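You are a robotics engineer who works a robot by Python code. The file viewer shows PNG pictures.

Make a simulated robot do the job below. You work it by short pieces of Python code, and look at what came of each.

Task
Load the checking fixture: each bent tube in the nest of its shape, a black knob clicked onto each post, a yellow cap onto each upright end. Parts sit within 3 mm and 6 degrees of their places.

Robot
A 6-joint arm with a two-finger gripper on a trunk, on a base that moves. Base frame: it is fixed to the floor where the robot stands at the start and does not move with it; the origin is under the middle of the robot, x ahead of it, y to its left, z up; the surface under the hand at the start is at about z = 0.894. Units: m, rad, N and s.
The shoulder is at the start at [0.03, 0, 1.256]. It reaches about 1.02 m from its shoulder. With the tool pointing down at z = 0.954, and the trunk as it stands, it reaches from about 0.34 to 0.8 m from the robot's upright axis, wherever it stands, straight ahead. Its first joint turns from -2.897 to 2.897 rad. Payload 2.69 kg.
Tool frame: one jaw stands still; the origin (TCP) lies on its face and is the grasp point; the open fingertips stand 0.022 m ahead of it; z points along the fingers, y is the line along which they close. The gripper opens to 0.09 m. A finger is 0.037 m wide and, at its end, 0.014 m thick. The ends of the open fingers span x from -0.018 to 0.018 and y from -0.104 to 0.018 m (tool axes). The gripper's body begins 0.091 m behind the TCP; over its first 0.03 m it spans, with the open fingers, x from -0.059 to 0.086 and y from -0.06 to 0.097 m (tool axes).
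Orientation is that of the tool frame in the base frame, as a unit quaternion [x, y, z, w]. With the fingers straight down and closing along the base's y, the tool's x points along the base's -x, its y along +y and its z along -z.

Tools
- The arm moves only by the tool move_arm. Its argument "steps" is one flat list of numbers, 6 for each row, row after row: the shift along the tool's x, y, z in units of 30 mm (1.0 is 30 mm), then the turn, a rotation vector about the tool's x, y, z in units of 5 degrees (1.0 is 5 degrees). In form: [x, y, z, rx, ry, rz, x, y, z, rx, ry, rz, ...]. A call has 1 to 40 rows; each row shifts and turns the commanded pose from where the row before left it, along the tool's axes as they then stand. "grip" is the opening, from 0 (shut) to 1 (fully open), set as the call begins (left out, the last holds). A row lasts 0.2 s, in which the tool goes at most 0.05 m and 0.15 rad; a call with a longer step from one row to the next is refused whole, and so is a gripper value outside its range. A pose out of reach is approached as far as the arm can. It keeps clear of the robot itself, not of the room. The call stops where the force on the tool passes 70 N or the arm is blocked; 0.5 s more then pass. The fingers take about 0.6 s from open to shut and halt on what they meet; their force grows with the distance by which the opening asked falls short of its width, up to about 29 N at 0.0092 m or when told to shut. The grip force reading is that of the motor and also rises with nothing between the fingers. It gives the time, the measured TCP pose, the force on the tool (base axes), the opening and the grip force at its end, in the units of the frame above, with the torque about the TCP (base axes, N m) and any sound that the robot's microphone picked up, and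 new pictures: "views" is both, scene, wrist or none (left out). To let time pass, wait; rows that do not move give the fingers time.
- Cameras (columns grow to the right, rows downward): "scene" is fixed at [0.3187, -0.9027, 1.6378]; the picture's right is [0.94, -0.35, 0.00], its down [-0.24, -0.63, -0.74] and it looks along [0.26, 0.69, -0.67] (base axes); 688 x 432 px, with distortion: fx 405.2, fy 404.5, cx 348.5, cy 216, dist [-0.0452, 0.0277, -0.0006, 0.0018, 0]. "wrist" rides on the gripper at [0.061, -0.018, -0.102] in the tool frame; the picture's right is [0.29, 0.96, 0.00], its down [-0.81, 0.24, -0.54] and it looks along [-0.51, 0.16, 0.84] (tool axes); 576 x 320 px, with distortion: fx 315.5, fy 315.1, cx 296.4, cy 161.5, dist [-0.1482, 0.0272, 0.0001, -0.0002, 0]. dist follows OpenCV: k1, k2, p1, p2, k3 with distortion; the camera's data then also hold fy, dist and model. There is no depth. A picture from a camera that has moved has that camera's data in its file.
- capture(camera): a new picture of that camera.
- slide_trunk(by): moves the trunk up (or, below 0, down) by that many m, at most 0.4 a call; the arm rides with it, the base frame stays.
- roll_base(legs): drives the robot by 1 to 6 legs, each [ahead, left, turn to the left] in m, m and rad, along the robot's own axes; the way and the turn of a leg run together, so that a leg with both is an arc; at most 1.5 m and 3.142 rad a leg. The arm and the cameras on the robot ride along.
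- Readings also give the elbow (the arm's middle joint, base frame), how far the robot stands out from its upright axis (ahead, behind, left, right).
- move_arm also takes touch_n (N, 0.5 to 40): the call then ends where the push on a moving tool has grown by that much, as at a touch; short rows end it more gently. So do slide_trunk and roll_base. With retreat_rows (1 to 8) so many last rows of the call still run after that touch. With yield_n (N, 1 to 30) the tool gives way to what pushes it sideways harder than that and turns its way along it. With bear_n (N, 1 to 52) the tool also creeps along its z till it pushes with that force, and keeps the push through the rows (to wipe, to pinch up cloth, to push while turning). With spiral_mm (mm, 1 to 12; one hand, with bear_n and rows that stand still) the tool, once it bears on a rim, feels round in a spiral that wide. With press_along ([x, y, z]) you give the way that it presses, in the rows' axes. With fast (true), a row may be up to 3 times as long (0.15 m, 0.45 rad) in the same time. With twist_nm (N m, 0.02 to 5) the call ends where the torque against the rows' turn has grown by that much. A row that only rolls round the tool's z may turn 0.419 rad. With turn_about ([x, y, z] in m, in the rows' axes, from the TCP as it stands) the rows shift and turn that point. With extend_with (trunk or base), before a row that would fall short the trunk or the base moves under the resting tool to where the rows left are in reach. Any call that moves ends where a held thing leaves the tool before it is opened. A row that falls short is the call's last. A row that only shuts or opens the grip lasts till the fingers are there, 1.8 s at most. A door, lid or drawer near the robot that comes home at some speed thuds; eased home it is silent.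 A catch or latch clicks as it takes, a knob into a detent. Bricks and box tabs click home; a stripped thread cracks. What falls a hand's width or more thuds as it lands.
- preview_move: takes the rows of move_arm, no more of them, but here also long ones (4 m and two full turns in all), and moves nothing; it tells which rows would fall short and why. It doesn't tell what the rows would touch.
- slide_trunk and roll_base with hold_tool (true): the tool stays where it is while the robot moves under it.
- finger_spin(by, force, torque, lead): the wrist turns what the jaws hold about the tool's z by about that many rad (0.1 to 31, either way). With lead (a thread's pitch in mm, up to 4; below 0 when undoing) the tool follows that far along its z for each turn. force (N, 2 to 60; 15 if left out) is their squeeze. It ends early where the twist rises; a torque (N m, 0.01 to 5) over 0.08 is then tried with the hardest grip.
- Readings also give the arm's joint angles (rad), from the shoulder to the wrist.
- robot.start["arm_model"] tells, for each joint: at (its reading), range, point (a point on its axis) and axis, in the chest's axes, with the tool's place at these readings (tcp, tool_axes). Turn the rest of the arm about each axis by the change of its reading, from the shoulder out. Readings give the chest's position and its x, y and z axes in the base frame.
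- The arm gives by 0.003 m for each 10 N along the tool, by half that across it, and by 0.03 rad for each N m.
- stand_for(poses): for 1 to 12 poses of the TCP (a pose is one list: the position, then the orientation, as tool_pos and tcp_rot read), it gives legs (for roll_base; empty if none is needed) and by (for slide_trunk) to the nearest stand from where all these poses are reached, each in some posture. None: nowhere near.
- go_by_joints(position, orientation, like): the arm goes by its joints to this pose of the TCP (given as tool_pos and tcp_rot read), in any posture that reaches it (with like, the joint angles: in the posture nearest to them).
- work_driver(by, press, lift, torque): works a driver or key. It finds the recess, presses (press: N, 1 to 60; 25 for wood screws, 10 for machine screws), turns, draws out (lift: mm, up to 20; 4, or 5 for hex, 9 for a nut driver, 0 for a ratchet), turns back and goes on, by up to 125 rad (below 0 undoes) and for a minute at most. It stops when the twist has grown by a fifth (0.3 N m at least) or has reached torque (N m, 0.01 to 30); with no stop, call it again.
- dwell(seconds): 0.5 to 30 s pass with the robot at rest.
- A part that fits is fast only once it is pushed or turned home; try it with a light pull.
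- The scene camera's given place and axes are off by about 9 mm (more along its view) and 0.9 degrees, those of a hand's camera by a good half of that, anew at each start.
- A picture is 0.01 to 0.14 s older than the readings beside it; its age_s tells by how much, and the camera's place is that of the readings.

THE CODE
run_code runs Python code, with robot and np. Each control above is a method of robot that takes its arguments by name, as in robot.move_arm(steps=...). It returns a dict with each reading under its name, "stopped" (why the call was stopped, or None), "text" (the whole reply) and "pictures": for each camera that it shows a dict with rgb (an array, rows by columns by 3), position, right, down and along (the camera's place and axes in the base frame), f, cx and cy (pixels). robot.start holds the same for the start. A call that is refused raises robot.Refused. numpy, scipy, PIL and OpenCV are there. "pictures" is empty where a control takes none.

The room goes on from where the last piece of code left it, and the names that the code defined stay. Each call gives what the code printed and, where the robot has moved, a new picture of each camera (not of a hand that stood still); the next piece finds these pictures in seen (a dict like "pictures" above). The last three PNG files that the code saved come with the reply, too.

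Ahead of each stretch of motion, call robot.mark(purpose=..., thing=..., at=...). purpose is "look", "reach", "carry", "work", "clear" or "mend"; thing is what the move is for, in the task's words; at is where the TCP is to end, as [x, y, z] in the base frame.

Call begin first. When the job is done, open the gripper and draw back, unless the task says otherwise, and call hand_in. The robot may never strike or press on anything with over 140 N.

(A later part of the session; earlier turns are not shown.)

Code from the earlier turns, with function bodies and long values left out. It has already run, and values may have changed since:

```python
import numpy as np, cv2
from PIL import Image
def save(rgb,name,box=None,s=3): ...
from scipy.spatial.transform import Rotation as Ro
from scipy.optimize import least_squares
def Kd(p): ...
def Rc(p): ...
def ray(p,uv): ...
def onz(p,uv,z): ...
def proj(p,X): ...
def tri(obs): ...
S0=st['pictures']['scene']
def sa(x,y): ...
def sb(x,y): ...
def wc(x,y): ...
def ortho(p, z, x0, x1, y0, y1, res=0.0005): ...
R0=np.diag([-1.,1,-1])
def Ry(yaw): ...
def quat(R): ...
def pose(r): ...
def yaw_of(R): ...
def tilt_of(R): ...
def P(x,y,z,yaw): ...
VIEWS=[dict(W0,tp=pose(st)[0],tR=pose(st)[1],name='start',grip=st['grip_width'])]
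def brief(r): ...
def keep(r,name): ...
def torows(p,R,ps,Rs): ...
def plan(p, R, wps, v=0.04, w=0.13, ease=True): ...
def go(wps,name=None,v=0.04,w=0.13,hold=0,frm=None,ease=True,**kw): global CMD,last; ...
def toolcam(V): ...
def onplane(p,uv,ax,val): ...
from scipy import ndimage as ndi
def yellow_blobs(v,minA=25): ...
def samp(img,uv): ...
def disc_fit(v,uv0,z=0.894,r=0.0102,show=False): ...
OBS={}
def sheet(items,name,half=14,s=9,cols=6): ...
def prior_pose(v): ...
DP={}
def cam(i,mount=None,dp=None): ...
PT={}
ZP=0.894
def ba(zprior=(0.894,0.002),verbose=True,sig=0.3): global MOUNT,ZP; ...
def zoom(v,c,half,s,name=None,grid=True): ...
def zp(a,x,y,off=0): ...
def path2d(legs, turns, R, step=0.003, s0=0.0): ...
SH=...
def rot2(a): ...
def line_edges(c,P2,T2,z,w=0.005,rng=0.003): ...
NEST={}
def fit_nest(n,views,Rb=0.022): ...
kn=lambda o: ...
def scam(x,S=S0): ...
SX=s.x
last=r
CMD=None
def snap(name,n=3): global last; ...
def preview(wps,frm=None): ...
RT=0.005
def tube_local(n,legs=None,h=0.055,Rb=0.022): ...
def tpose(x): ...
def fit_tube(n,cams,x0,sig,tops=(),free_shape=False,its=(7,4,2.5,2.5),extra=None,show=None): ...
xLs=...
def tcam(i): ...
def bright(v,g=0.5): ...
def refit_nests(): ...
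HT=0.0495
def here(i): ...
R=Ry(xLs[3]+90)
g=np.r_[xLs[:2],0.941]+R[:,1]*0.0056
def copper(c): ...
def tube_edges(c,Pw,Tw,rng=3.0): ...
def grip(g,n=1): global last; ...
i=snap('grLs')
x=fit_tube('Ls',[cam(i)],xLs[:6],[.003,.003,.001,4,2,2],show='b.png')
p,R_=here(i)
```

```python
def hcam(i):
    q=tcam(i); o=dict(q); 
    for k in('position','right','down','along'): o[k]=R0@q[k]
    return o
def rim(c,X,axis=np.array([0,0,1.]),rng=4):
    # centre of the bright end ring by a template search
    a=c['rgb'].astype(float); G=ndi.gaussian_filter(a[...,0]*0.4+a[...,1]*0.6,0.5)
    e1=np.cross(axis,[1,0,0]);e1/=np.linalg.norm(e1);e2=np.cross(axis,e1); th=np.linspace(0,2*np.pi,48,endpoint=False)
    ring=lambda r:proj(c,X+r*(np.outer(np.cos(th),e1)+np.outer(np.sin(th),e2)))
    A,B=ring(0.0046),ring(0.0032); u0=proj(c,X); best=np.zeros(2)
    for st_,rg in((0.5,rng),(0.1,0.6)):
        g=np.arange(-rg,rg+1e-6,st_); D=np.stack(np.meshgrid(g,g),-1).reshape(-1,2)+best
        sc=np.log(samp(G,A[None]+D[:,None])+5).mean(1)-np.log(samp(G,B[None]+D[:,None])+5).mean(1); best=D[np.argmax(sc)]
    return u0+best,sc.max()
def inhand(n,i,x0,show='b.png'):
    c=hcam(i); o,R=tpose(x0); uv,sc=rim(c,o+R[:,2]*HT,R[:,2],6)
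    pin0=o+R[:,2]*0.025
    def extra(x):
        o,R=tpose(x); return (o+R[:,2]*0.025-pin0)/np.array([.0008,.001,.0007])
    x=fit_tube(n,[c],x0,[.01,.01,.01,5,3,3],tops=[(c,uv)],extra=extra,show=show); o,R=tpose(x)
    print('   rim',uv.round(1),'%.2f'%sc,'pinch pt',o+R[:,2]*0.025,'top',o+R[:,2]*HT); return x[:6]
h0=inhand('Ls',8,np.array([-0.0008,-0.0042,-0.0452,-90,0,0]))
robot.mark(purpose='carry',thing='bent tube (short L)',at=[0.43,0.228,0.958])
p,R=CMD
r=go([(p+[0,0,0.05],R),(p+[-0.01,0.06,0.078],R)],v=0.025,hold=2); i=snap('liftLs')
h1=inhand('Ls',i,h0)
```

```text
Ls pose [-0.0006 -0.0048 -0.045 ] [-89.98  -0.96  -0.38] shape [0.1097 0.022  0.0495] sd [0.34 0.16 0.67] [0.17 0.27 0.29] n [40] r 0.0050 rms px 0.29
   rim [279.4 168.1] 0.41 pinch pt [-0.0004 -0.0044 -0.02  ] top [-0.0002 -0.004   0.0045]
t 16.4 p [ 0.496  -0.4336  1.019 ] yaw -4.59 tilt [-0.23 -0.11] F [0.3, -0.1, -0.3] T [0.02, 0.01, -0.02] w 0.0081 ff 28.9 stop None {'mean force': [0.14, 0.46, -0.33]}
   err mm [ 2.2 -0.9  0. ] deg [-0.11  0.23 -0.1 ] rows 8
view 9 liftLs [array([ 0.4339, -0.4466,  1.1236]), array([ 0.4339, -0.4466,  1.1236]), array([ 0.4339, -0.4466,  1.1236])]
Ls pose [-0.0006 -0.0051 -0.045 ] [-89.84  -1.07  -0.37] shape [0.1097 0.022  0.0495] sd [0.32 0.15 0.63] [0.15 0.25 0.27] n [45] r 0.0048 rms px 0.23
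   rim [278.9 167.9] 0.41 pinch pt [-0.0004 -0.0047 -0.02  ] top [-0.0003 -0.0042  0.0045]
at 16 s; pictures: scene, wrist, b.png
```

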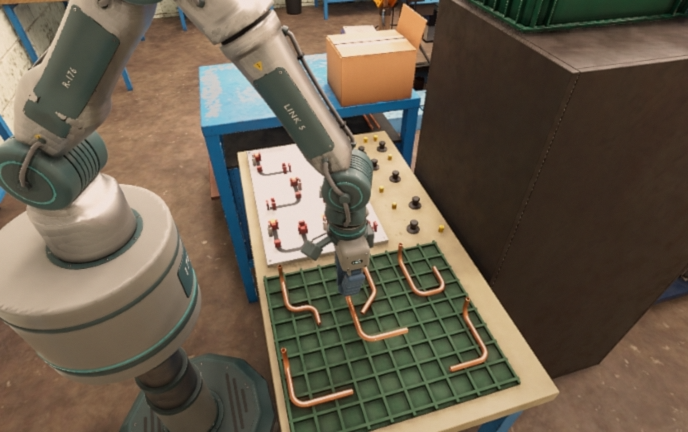

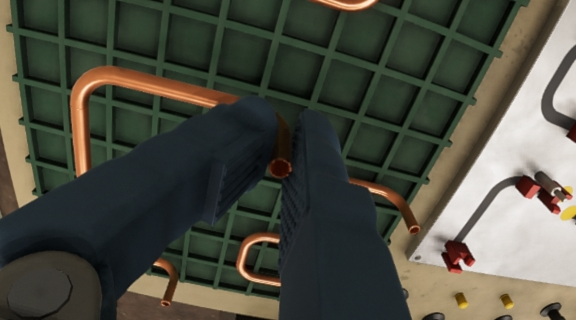

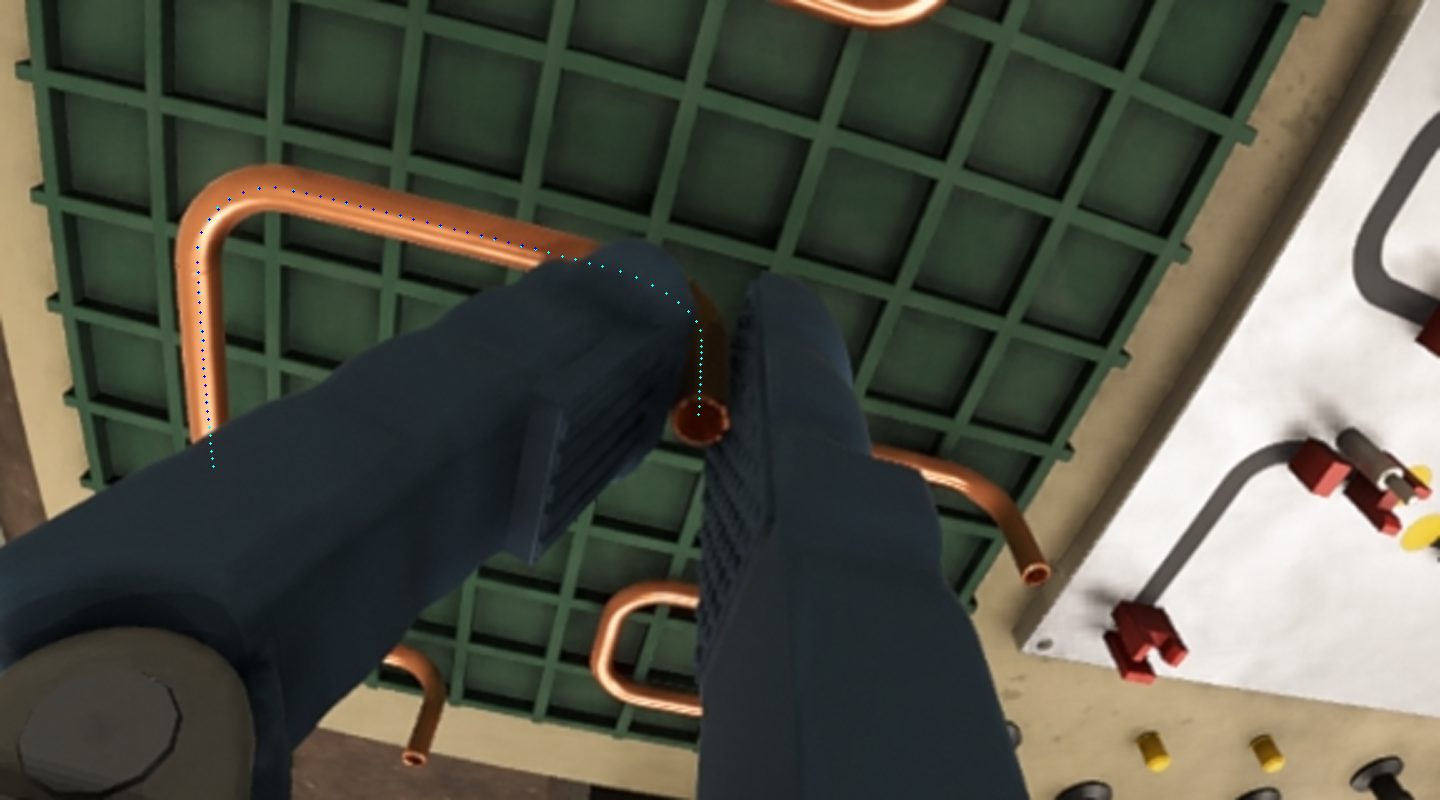

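```python
SC=scam(SX,S0)
for z in(0.88,0.92,0.96,1.0):
    print(z,'v0',onz(cam(0),[wc(1112,5),wc(878,440)],z)[:,:2].ravel(),'v1',onz(cam(1),[wc(1310,5),wc(1022,740)],z)[:,:2].ravel(),'scene',onz(SC,[(203,129),(330,110)],z)[:,:2].ravel())
```

```text
0.88 v0 [0.396  0.3643 0.6811 0.3456] v1 [0.3703 0.3627 0.8077 0.3675] scene [0.2833 0.4692 0.7505 0.444 ]
0.92 v0 [0.3993 0.3463 0.6575 0.3294] v1 [0.3716 0.3338 0.7509 0.338 ] scene [0.2855 0.3972 0.7279 0.3734]
0.96 v0 [0.4026 0.3284 0.634  0.3132] v1 [0.3728 0.3049 0.6941 0.3084] scene [0.2878 0.3252 0.7053 0.3028]
1.0 v0 [0.4059 0.3104 0.6104 0.2971] v1 [0.3741 0.276  0.6373 0.2789] scene [0.29   0.2533 0.6827 0.2321]
at 16 s; pictures: none, as the robot has not moved
```

```python
def tool_for(n,h,dz=0.,off=(0,0),dyaw=0.):
    oh,Rh=tpose(h); N=NEST[n]; Rw=Ro.from_euler('z',N[2]+dyaw,degrees=True).as_matrix()
    R=Rw@Rh.T@R0; o=np.r_[N[:2]+rot2(N[2])@np.array(off),ZP+0.021+dz]
    return o-R@R0@oh,R
p,R=tool_for('Ls',h1,0.030); print(p,yaw_of(R),tilt_of(R))
r=go([(p+[0.005,-0.07,0.03],R),(p,R)],v=0.047,hold=1); i=snap('ovLs')
h2=inhand('Ls',i,h1)
save(VIEWS[i]['rgb'],'a.png',None,2.5)
```

```text
[0.4306 0.2282 0.9886] -4.495719471647858 [0.4529 1.0389]
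t 20.7 p [0.4354 0.2285 0.9865] yaw -4.59 tilt [0.38 1.02] F [0.4, 1.0, -0.3] T [-0.01, -0.03, -0.02] w 0.0081 ff 29.4 stop None {}
   err mm [ 4.8  0.3 -2.1] deg [-0.02  0.07 -0.09] rows 17
view 10 ovLs [array([0.3709, 0.2138, 1.0897]), array([0.3709, 0.2138, 1.0897]), array([0.3709, 0.2138, 1.0897])]
Ls pose [-0.0004 -0.0051 -0.0449] [-89.87  -0.73  -0.52] shape [0.1097 0.022  0.0495] sd [0.38 0.18 0.64] [0.19 0.28 0.37] n [21] r 0.0046 rms px 0.08
   rim [278.1 168.4] 0.63 pinch pt [-0.0002 -0.0048 -0.0199] top [ 0.     -0.0045  0.0046]
at 21 s; pictures: scene, wrist, b.png, a.png
```

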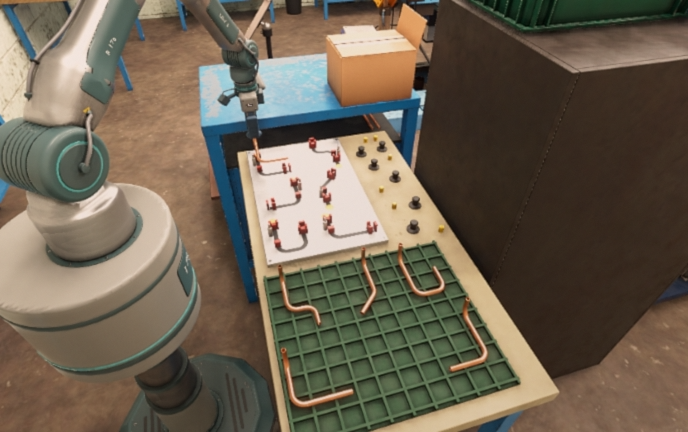

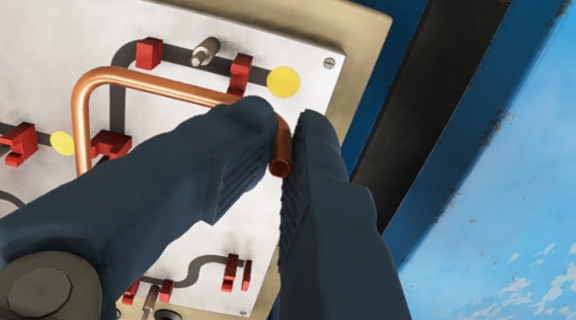

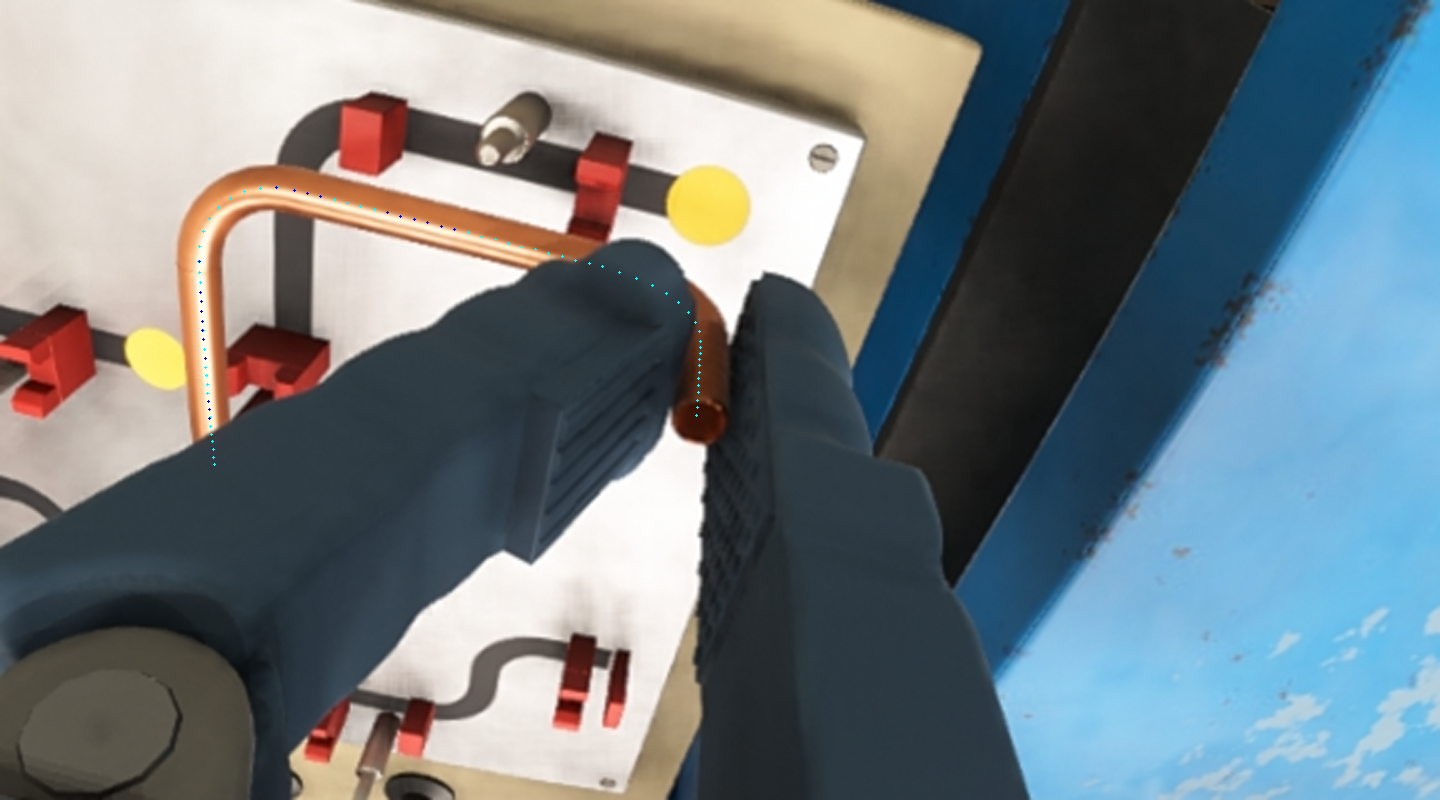

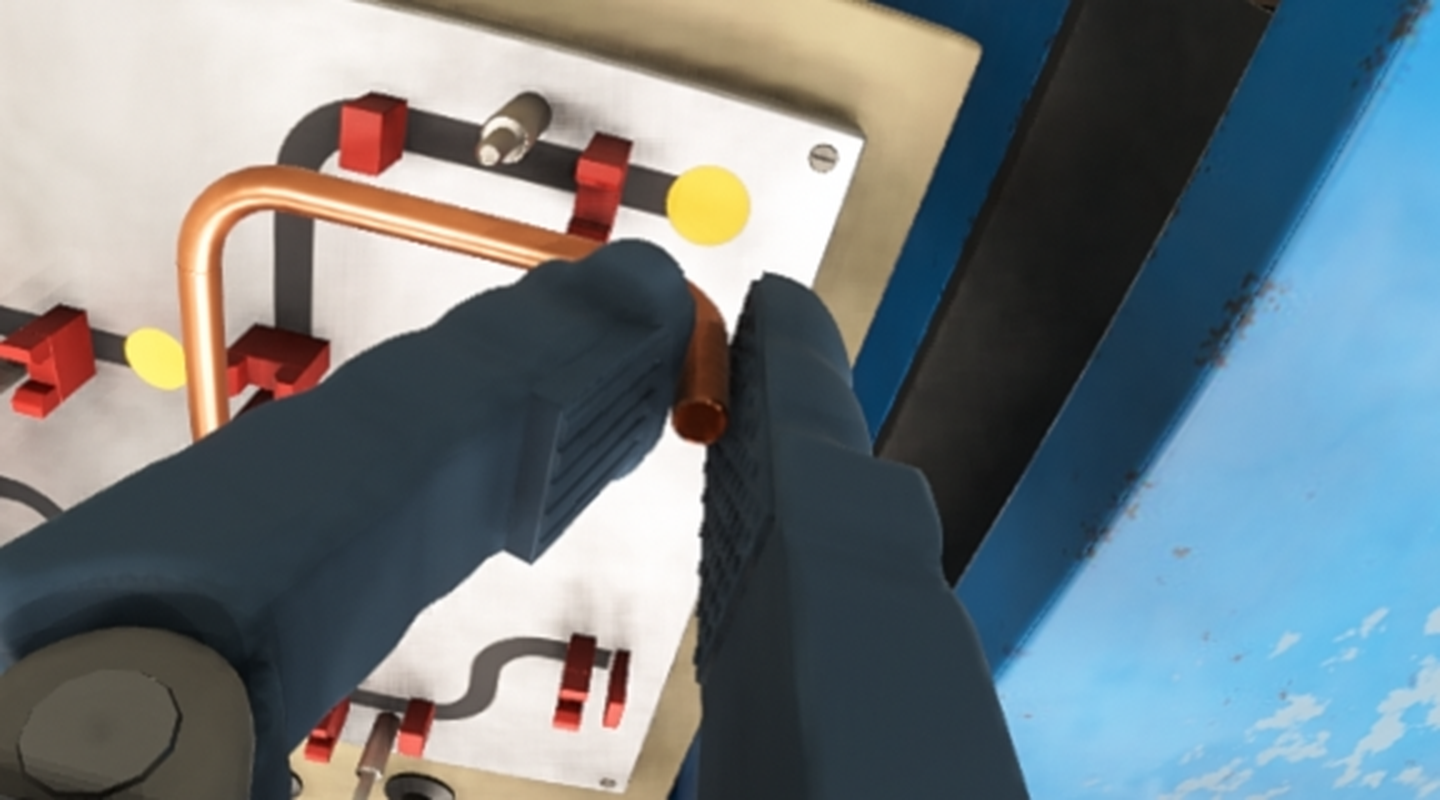

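```python
def screw_fit(c,X):
    g=np.arange(-0.007,0.00701,0.0002); A,B=np.meshgrid(g,g); cen=X.copy(); a=c['rgb'].astype(float)
    for it in range(3):
        uv=proj(c,np.c_[cen[0]+A.ravel(),cen[1]+B.ravel(),np.full(A.size,X[2])])
        if uv[:,0].min()<1 or uv[:,0].max()>574 or uv[:,1].min()<1 or uv[:,1].max()>318: return None
        I=samp(a[...,2],uv).reshape(A.shape); rr=np.hypot(A,B); ring=I[(rr>0.0055)&(rr<0.0068)]; bg=np.median(ring)
        fg=np.percentile(I[rr<0.003],80)
        if bg<110 or fg>bg-15: return None
        w=np.clip((bg-I)/(bg-fg),0,1)*(rr<0.0055); w[w<0.25]=0
        cen[:2]+=[(w*A).sum()/w.sum(),(w*B).sum()/w.sum()]
    if ring.std()>0.08*bg: return None
    return proj(c,cen)
def auto_obs(i):
    c=cam(i); got=[]
    for n,X in PT.items():
        if (X-c['position'])@c['along']<0.03: continue
        cc=(X-c['position'])@Rc(c)
        if np.hypot(cc[0],cc[1])/cc[2]>1.35: continue
        uv=proj(c,X)
        if not(3<uv[0]<572 and 3<uv[1]<316): continue
        if n[0]=='d':
            f=disc_fit(c,uv,ZP,0.0104)
            if f and f[2]>=28 and f[3]<3.5e-4: OBS[(i,n)]=f[0]; got.append((n,(f[0]-uv).round(1),f[2]))
        elif n[:2]=='sc':
            f=screw_fit(c,X)
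            if f is not None: OBS[(i,n)]=f; got.append((n,(f-uv).round(1)))
    print('obs',i,got)
auto_obs(9);auto_obs(10)
OBS[(10,'pLs')]=np.array(wc(489,154))
ba(verbose=False); print(DP[10][:3]*1e3,np.degrees(DP[10][3:]))
refit_nests()
def overlay(i,name,items,box=None,S=4):
    c=cam(i); box=box or (0,0,576,320); im=cv2.resize(c['rgb'][box[1]:box[3],box[0]:box[2]],None,fx=S,fy=S,interpolation=cv2.INTER_CUBIC)
    for X,col in items:
        for u in proj(c,X).reshape(-1,2):
            if abs(u).max()<2000: cv2.circle(im,tuple(np.round((u-box[:2]+.5)*S-.5).astype(int)),1,col,-1)
    Image.fromarray(im).save(name)
def nestpts(n,loc):
    loc=np.array(loc,float).reshape(-1,3); return np.c_[loc[:,:2]@rot2(NEST[n][2]).T+NEST[n][:2],ZP+loc[:,2]]
def boxpts(x0,x1,y0,y1,z):
    t=np.linspace(0,1,15); return np.array([(x0+(x1-x0)*a,y,z) for a in t for y in(y0,y1)]+[(x,y0+(y1-y0)*a,z) for a in t for x in(x0,x1)])
overlay(10,'a.png',[(nestpts('Ls',boxpts(.019,.029,-.0058,.0058,.016)),(0,255,0)),(nestpts('Ls',boxpts(.019,.029,-.0118,.0118,.027)),(0,255,255)),(nestpts('Ls',boxpts(.080,.090,-.008,.008,.016)),(0,255,0)),(PT['pLs'],(255,0,255))],(100,10,340,170),6)
```

```text
obs 9 [('dJ', array([-1. ,  0.6]), 42), ('sc4', array([-1. ,  0.4]))]
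obs 10 [('sc1', array([0.1, 1.1])), ('sc2', array([0.1, 1.6]))]
mount mm [ 6.66  0.27 -7.38] +- [0.69 0.59 2.11] deg [-0.25  0.79 -0.07] +- [0.08 0.09 0.07] zplate 0.8926 +- 0.0021 post 0.9336
rms px 0.09 {}
[-0.3958 -0.1042 -0.3184] [-0.0046  0.0449 -0.0092]
Ls [  0.4303   0.2243 -94.328    0.1098   0.0222] n 89 w 0.0116 rms 0.14
Lm [  0.5084   0.063  -94.2018   0.1098   0.0224] n 76 w 0.0116 rms 0.06
Ll [  0.5498  -0.1207 -94.2949   0.0879   0.0224] n 110 w 0.0114 rms 0.23
U [  0.4113  -0.0952 -94.2236   0.115    0.0698   0.0224] n 64 w 0.0116 rms 0.12
S [ 0.6603  0.0818 85.7154  0.088   0.0558  0.0222] n 180 w 0.0113 rms 0.14
J [ 0.572  -0.0922 85.6906  0.0902  0.024 ] n 66 w 0.0113 rms 0.11
at 21 s; pictures: a.png
```

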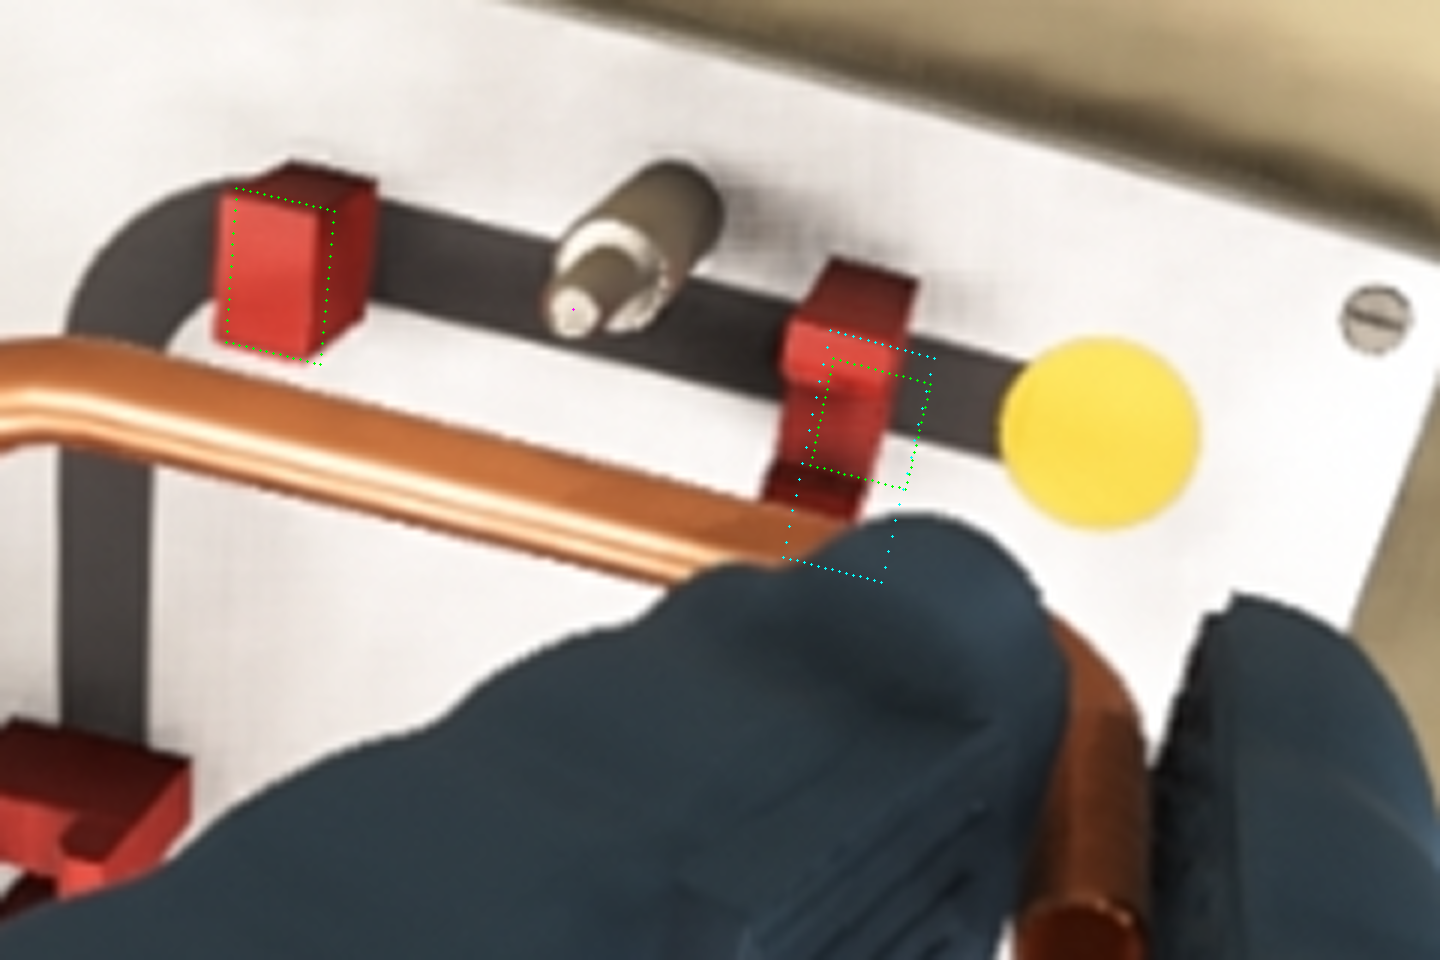

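```python
def disc_fit(v,uv0,z=0.894,r=0.0104):
    a=v['rgb'].astype(float); Y=(a[...,0]+a[...,1])/2-a[...,2]
    c=onz(v,uv0,z); B=a[...,2]
    for it in range(4):
        th=np.linspace(0,2*np.pi,72,endpoint=False); d=np.c_[np.cos(th),np.sin(th),0*th]; W=0.004 if it<2 else 0.0025
        rs=np.linspace(r-W,r+W,41); pts=[]
        for k in range(72):
            X=c+d[k]*rs[:,None]; uv=proj(v,X)
            if uv[:,0].min()<1 or uv[:,0].max()>574 or uv[:,1].min()<1 or uv[:,1].max()>318: continue
            b=samp(B,uv); y=samp(Y,uv); g=samp(a[...,1],uv)
            if y[:4].mean()<80 or b[-4:].mean()<120 or abs(y[-4:].mean())>30 or g.min()<0.9*min(g[:4].mean(),g[-4:].mean()): continue
            lo,hi=b[:5].mean(),b[-5:].mean(); f=np.clip((b-lo)/(hi-lo),0,1)
            pts.append(c+d[k]*(rs[0]+((1-f).sum()-.5)*(rs[1]-rs[0])))
        pts=np.array(pts)
        if len(pts)<12: return None
        s=least_squares(lambda q:np.r_[np.linalg.norm(pts[:,:2]-q[:2],axis=1)-q[2],(q[2]-r)*(0.1 if len(pts)>45 else 5)],[c[0],c[1],r],loss='soft_l1',f_scale=2e-4)
        c=np.r_[s.x[:2],z]
    return proj(v,c),s.x[2],len(pts),1.5*np.median(np.abs(s.fun))
auto_obs(10); ba(verbose=False); refit_nests()
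def reg(i,extra={}):
    # pose of one view from the known plate points and printed lines
    auto_obs(i)
    for n,uv in extra.items(): OBS[(i,n)]=np.array(uv,float)
    o=[(PT[n],uv) for (j,n),uv in OBS.items() if j==i and n in PT]
    d=np.zeros(6)
    for it in range(2):
        c=cam(i,dp=d); E=[]
        for n in SH:
            p,t=path2d(list(NEST[n][3:-1])+[SH[n]['legs'][-1]-0.02],SH[n]['turns'],0.0223,s0=0.012); Q=rot2(NEST[n][2]); p=p@Q.T+NEST[n][:2]; t=t@Q.T
            cc=(np.c_[p,np.full(len(p),ZP)]-c['position'])@Rc(c); ok=(cc[:,2]>0.03)&(np.hypot(cc[:,0],cc[:,1])<1.35*cc[:,2]); p,t=p[ok],t[ok]
            for k,m,w in line_edges(c,p,t,ZP,w=0.0057):
                if abs(w-0.0114)<0.001: E.append((proj(c,np.r_[m,ZP]),p[k],t[k]))
        def f(d):
            c=cam(i,dp=d); r=[d/np.array([5e-4]*3+[1.3e-3]*3)]
            if o: r.append(((proj(c,[a for a,_ in o]).reshape(-1,2)-np.array([b for _,b in o]))/0.25).ravel())
            if E:
                q=onz(c,[e[0] for e in E],ZP).reshape(-1,3)[:,:2]-np.array([e[1] for e in E]); T=np.array([e[2] for e in E]); r.append((q[:,0]*T[:,1]-q[:,1]*T[:,0])/5e-4)
            return np.concatenate(r)
        s=least_squares(f,d,loss='soft_l1',x_scale=1e-3); d=s.x
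    DP[i]=d; print('reg',i,(d[:3]*1e3).round(2),np.degrees(d[3:]).round(2),'pts',len(o),'edges',len(E),'rms %.2f'%s.fun[6:].std())
def tube_vs_nest(n,i,h):
    p,R=here(i); oh,Rh=tpose(h); o=p+R@R0@oh; Rw=R@R0@Rh; N=NEST[n]
    e=Ro.from_matrix(Rw).as_euler('ZYX',degrees=True)
    print('tube vs nest: along,side mm',(rot2(N[2]).T@(o[:2]-N[:2])*1e3).round(2),'dz mm %.1f'%((o[2]-ZP-0.021)*1e3),'yaw %.2f'%((e[0]-N[2]+180)%360-180),'pitch,roll',e[1:].round(2))
reg(10); h=(inhand('Ls',9,h1)+inhand('Ls',10,h1))/2; tube_vs_nest('Ls',10,h)
p,R=tool_for('Ls',h,0.0135,off=(0,-0.0002))
r=go([(p+[0,0,0.007],R),(p,R)],frm=here(10),v=0.008,hold=1); i=snap('nearLs'); reg(i); tube_vs_nest('Ls',i,h)
save(VIEWS[i]['rgb'],'a.png',(0,0,400,222),3.6)
```

```text
obs 10 [('dLm', array([-0.3,  0.1]), 28), ('dLs', array([0.1, 0. ]), 59), ('sc1', array([0. , 0.2])), ('sc2', array([0., 0.]))]
mount mm [ 6.69  0.22 -7.31] +- [0.66 0.58 2.1 ] deg [-0.26  0.78 -0.07] +- [0.08 0.09 0.07] zplate 0.8926 +- 0.0021 post 0.9335
rms px 0.09 {}
Ls [  0.4302   0.2244 -94.3196   0.1098   0.0222] n 89 w 0.0116 rms 0.12
Lm [  0.5084   0.0629 -94.1979   0.1096   0.0224] n 77 w 0.0116 rms 0.07
Ll [  0.5498  -0.1207 -94.3022   0.0879   0.0223] n 110 w 0.0114 rms 0.23
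U [  0.4113  -0.0952 -94.2562   0.115    0.0698   0.0224] n 64 w 0.0116 rms 0.09
S [ 0.6603  0.0819 85.7637  0.088   0.0558  0.0222] n 180 w 0.0113 rms 0.13
J [ 0.572  -0.0922 85.7102  0.0901  0.0231] n 66 w 0.0113 rms 0.06
obs 10 [('dLm', array([-0.,  0.]), 28), ('dLs', array([ 0., -0.]), 59), ('sc1', array([0. , 0.1])), ('sc2', array([0., 0.]))]
reg 10 [-0.39 -0.09 -0.43] [0.01 0.05 0.  ] pts 5 edges 102 rms 0.17
Ls pose [-0.0007 -0.0048 -0.045 ] [-89.83  -0.99  -0.39] shape [0.1098 0.022  0.0495] sd [0.32 0.15 0.63] [0.16 0.26 0.27] n [45] r 0.0048 rms px 0.25
   rim [278.9 168. ] 0.41 pinch pt [-0.0005 -0.0044 -0.02  ] top [-0.0004 -0.004   0.0045]
Ls pose [-0.0006 -0.0049 -0.045 ] [-89.85  -0.65  -0.54] shape [0.1098 0.022  0.0495] sd [0.35 0.16 0.63] [0.18 0.27 0.33] n [24] r 0.0046 rms px 0.09
   rim [278.  168.4] 0.63 pinch pt [-0.0003 -0.0046 -0.02  ] top [-0.0001 -0.0043  0.0045]
tube vs nest: along,side mm [-0.43  3.03] dz mm 27.9 yaw -0.19 pitch,roll [ 0.16 -0.27]
t 21.9 p [0.4297 0.2293 0.972 ] yaw -4.70 tilt [0.61 0.78] F [-0.6, -1.1, -0.4] T [0.03, 0.0, 0.0] w 0.0081 ff 28.8 stop None {}
   err mm [-0.9  0.7 -0.2] deg [-0.   -0.08 -0.22] rows 4
view 11 nearLs [array([0.3664, 0.2139, 1.0756]), array([0.3664, 0.2139, 1.0756]), array([0.3664, 0.2139, 1.0756])]
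obs 11 [('dLm', array([-0. , -0.9]), 50), ('dLs', array([-0., -1.]), 48), ('sc2', array([-0.1, -1.1]))]
reg 11 [0.5  0.14 0.39] [ 0.02 -0.03  0.03] pts 3 edges 86 rms 0.17
tube vs nest: along,side mm [-0.38 -0.62] dz mm 14.6 yaw -0.23 pitch,roll [-0.05  0.13]
at 22 s; pictures: scene, wrist, b.png, a.png
```

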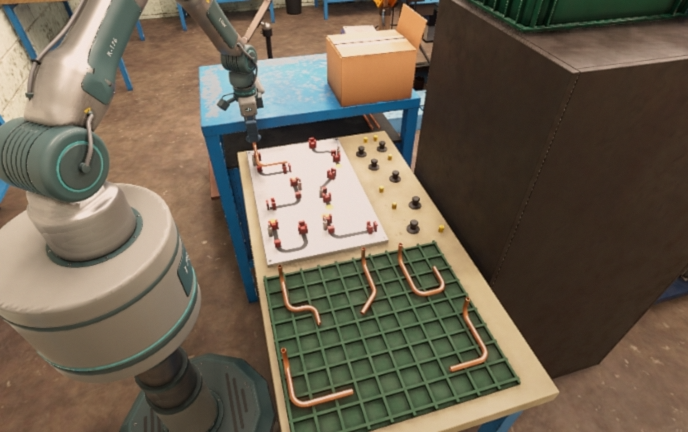

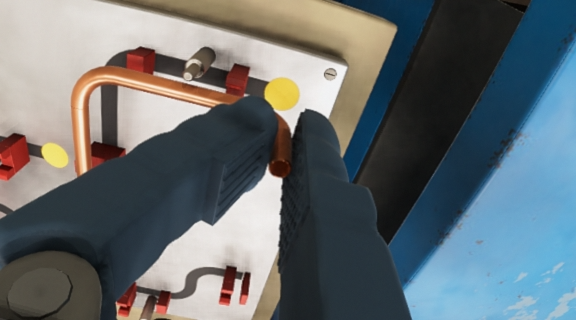

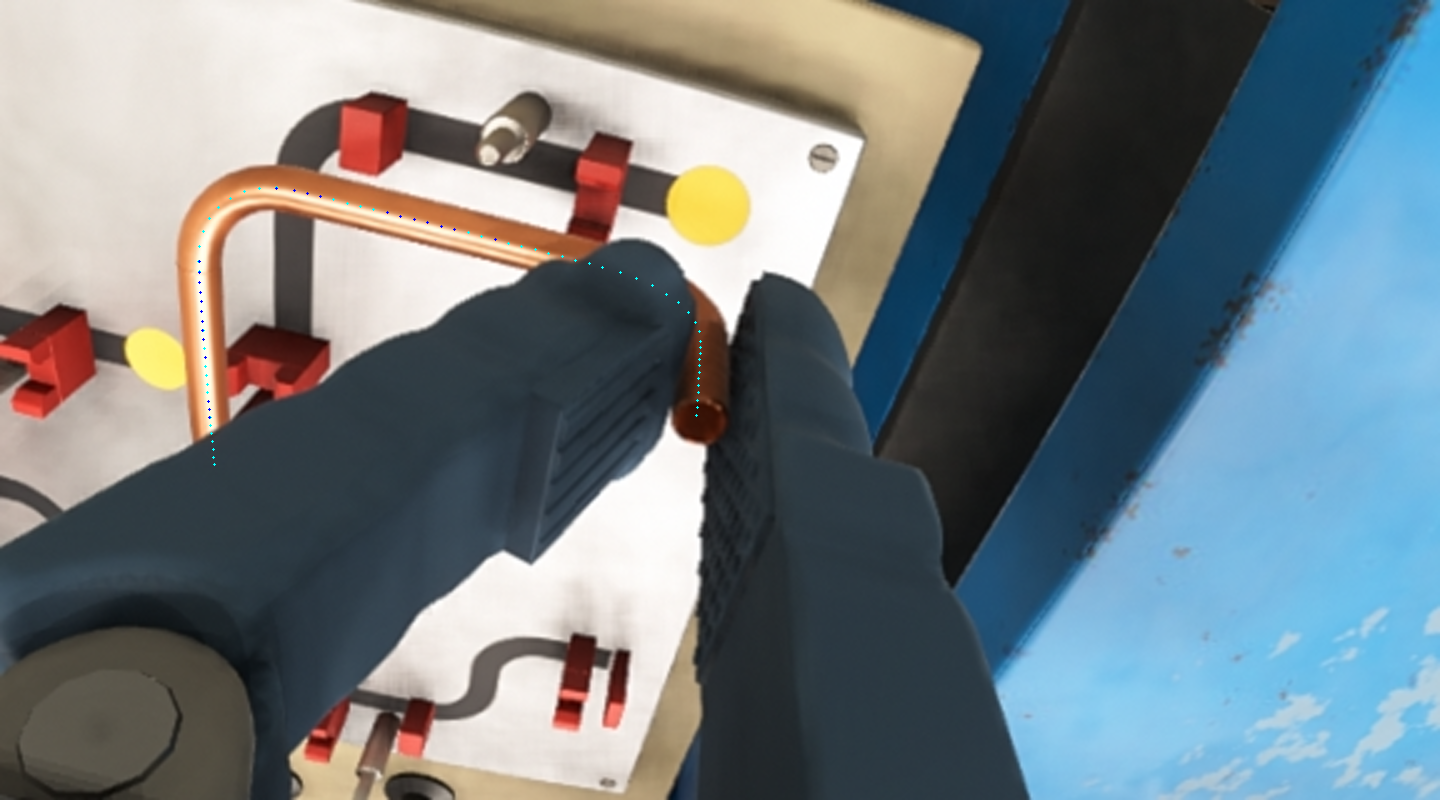

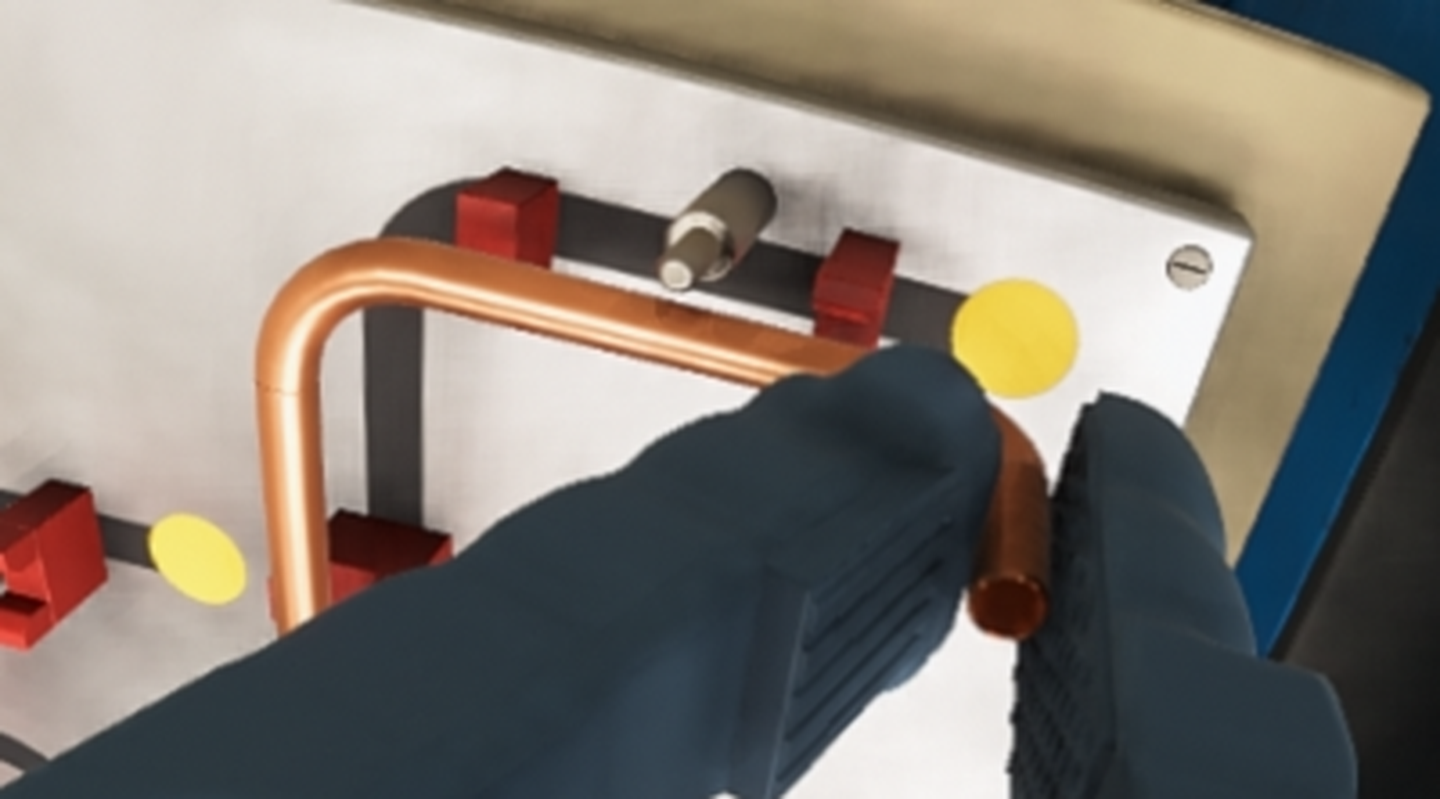

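```python
p,R=tool_for('Ls',h,-0.002,off=(0,-0.0001)); p1,_=tool_for('Ls',h,0.010,off=(0,-0.0001))
r=go([(p1,R),(p,R)],frm=here(11),v=0.003,touch_n=4); print(r['text']); i=snap('inLs'); reg(i); h3=inhand('Ls',i,h,show=None); tube_vs_nest('Ls',i,h3)
save(VIEWS[i]['rgb'],'a.png',(0,0,400,222),3.6)
```

```text
t 23.9 p [0.4321 0.2281 0.9597] yaw -4.24 tilt [0.36 0.56] F [-1.4, -0.7, -0.5] T [-0.02, 0.04, -0.09] w 0.0081 ff 28.7 stop stopped in row 7: the force on the tool changed by as much as was asked; the commanded pose now lies on the row's line, as far along as the tool got {}
   err mm [ 1.4 -0.5  3. ] deg [-0.22  0.15  0.23] rows 7
t: 23.9
tool_pos: [0.4321, 0.2281, 0.9597]
tcp_rot: [0.037, 0.999, 0.005, 0.003]
contact_force: [-1.4, -0.7, -0.5]
wrist_torque: [-0.02, 0.04, -0.09]
grip_width: 0.0081
finger_force: 28.7
joint angles: [-0.864, 0.862, 0.0, 1.691, 0.002, 0.569, 0.939]
elbow: [0.2697, 0.0393, 1.4895]
joints allow a turn about the tool's z of: [2.094, -3.84]
trunk travel left (down, up): [-0.325, 0.215]
robot x, y, heading: [0.0252, -0.2141, 0.005]
stands out: [0.488, 0.27, 0.549, 0.27]
chest position: [0.0274, -0.2113, 1.255]
chest axes: [[1.0, 0.002, -0.0024], [-0.002, 1.0, -0.0025], [0.0024, 0.0025, 1.0]]
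stopped in row 7: the force on the tool changed by as much as was asked; the commanded pose now lies on the row's line, as far along as the tool got
view 12 inLs [array([0.3687, 0.214 , 1.0617]), array([0.3687, 0.214 , 1.0617]), array([0.3687, 0.214 , 1.0617])]
obs 12 [('dLm', array([-0.4,  0.2]), 42), ('dLs', array([-0.1,  0.1]), 43), ('sc2', array([-0.3,  0.2]))]
reg 12 [-0.14  0.05  0.04] [ 0.08 -0.02  0.05] pts 3 edges 64 rms 0.23
Ls pose [-0.0008 -0.0048 -0.045 ] [-89.95  -0.73  -0.68] shape [0.1098 0.022  0.0495] sd [0.37 0.18 0.63] [0.21 0.28 0.38] n [32] r 0.0049 rms px 0.60
   rim [278.2 168.4] 0.56 pinch pt [-0.0005 -0.0045 -0.02  ] top [-0.0002 -0.0042  0.0045]
tube vs nest: along,side mm [0.24 0.66] dz mm 1.1 yaw 0.09 pitch,roll [-0.13 -0.28]
at 24 s; pictures: scene, wrist, a.png
```

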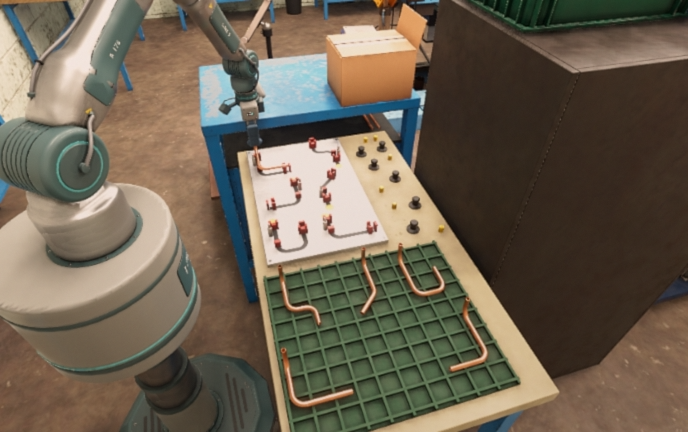

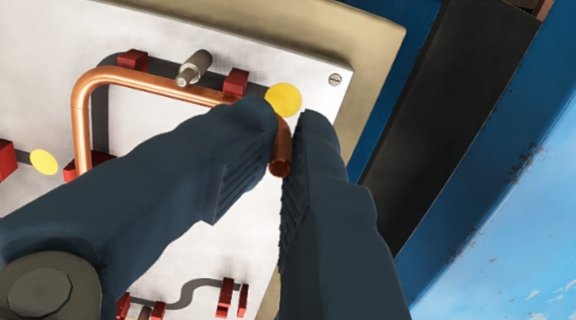

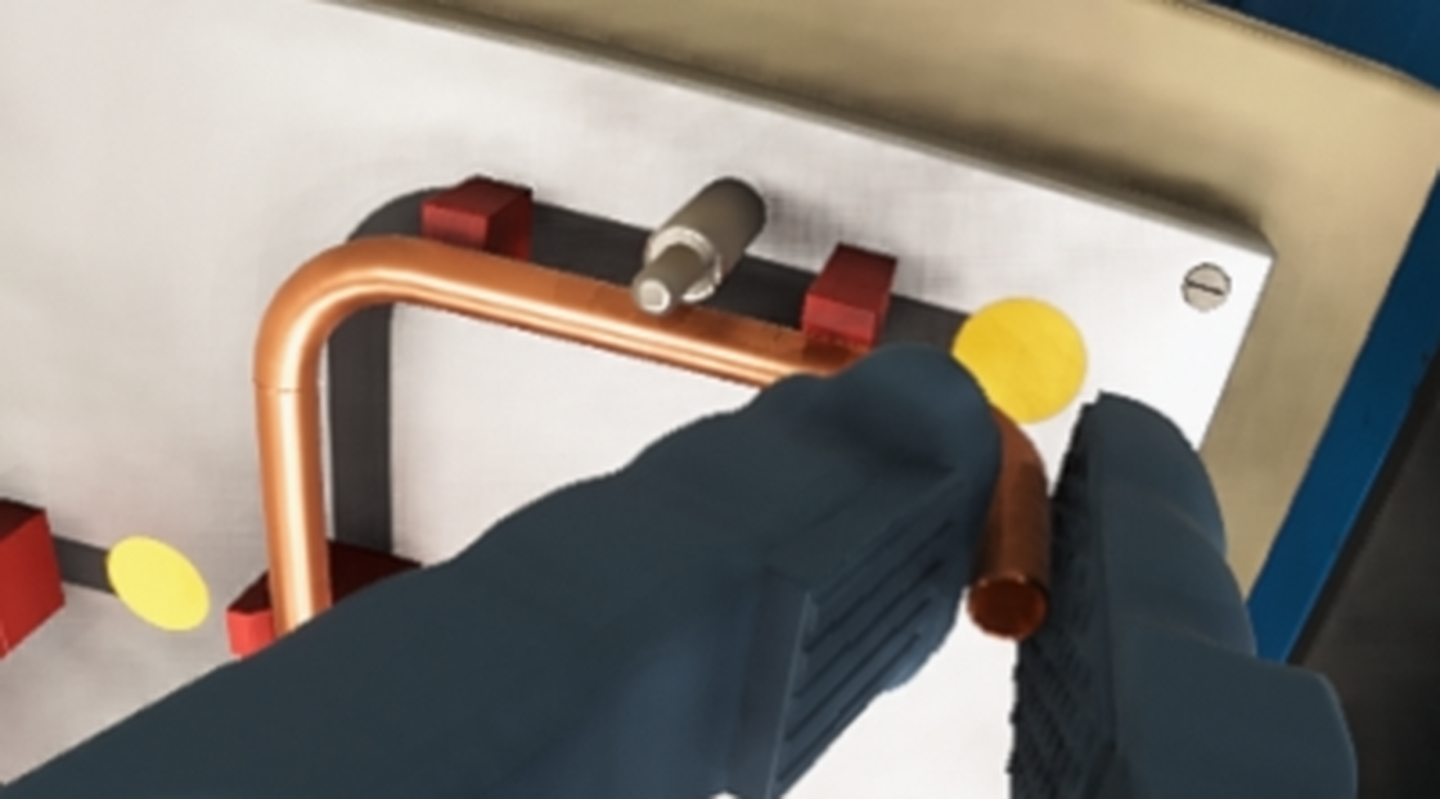

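```python
def release(i,n,up=0.05,g=0.24,back=0.002):
    p,R=here(i); robot.mark(purpose='clear',thing=n,at=list(p+[0,0,up]))
    grip(g)
    return go([(p+R[:,1]*back+[0,0,0.003],R),(p+R[:,1]*back+[0,0,up],Ry(yaw_of(R)))],frm=(p,R),v=0.02,hold=1)
def seated(n,views,show=None):
    N=NEST[n]; x0=np.r_[N[:2],ZP+0.0215,N[2],0,0]; cs=[cam(i) for i in views]; tops=[]
    for c in cs:
        u=proj(c,x0[:3]+[0,0,HT])
        if 15<u[0]<560 and 15<u[1]<305:
            uv,sc=rim(c,x0[:3]+[0,0,HT],rng=5)
            if sc>0.25: tops.append((c,uv))
    x=fit_tube(n,cs,x0,[.003,.003,.003,3,3,3],tops=tops,show=show)
    print('   seat: along,side mm',(rot2(N[2]).T@(x[:2]-N[:2])*1e3).round(2),'h mm %.1f'%((x[2]-ZP)*1e3),'yaw %.2f'%(x[3]-N[2]),'tilt',x[4:6].round(2),'tops',len(tops)); return x
release(12,'bent tube (short L)'); i=snap('offLs'); reg(i); seated('Ls',[i],'a.png')
tLm=tri([(cam(9),wc(414,759)),(scam(SX),sb(980,313))]); print('Lm top',tLm)
```

```text
t 24.8 p [0.4323 0.2277 0.9596] yaw -4.24 tilt [0.36 0.56] F [0.0, 0.5, 0.1] T [0.01, 0.04, 0.03] w 0.022 ff 0.0 stop None {'mean force': [-0.18, 0.15, 0.11]}
t 26.2 p [0.4319 0.2294 1.0096] yaw -4.36 tilt [0.23 0.11] F [-1.0, 0.6, 0.3] T [-0.01, 0.01, 0.01] w 0.022 ff 0.0 stop None {}
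   err mm [ 0.1 -1.  -0.1] deg [ 0.11 -0.23 -0.08] rows 5
view 13 offLs [array([0.3689, 0.2148, 1.1116]), array([0.3689, 0.2148, 1.1116]), array([0.3689, 0.2148, 1.1116])]
obs 13 [('dLm', array([0.3, 0.6]), 55), ('dLs', array([0.5, 0.6]), 42), ('sc1', array([-0.1,  0.5])), ('sc2', array([0.4, 0.7]))]
reg 13 [-0.27 -0.34 -0.23] [0.01 0.04 0.05] pts 4 edges 83 rms 0.22
Ls pose [0.4299 0.2229 0.9135] [-93.61  -0.45  -0.81] shape [0.1098 0.022  0.0495] sd [0.52 0.31 1.54] [0.25 0.5  0.39] n [40] r 0.0051 rms px 0.44
   seat: along,side mm [ 1.47 -0.26] h mm 20.9 yaw 0.71 tilt [-0.45 -0.81] tops 1
Lm top (array([ 0.7268, -0.5146,  0.9477]), [array([-0.3, -0.7]), array([ 0.1, -0.4])])
at 26 s; pictures: scene, wrist, a.png
```

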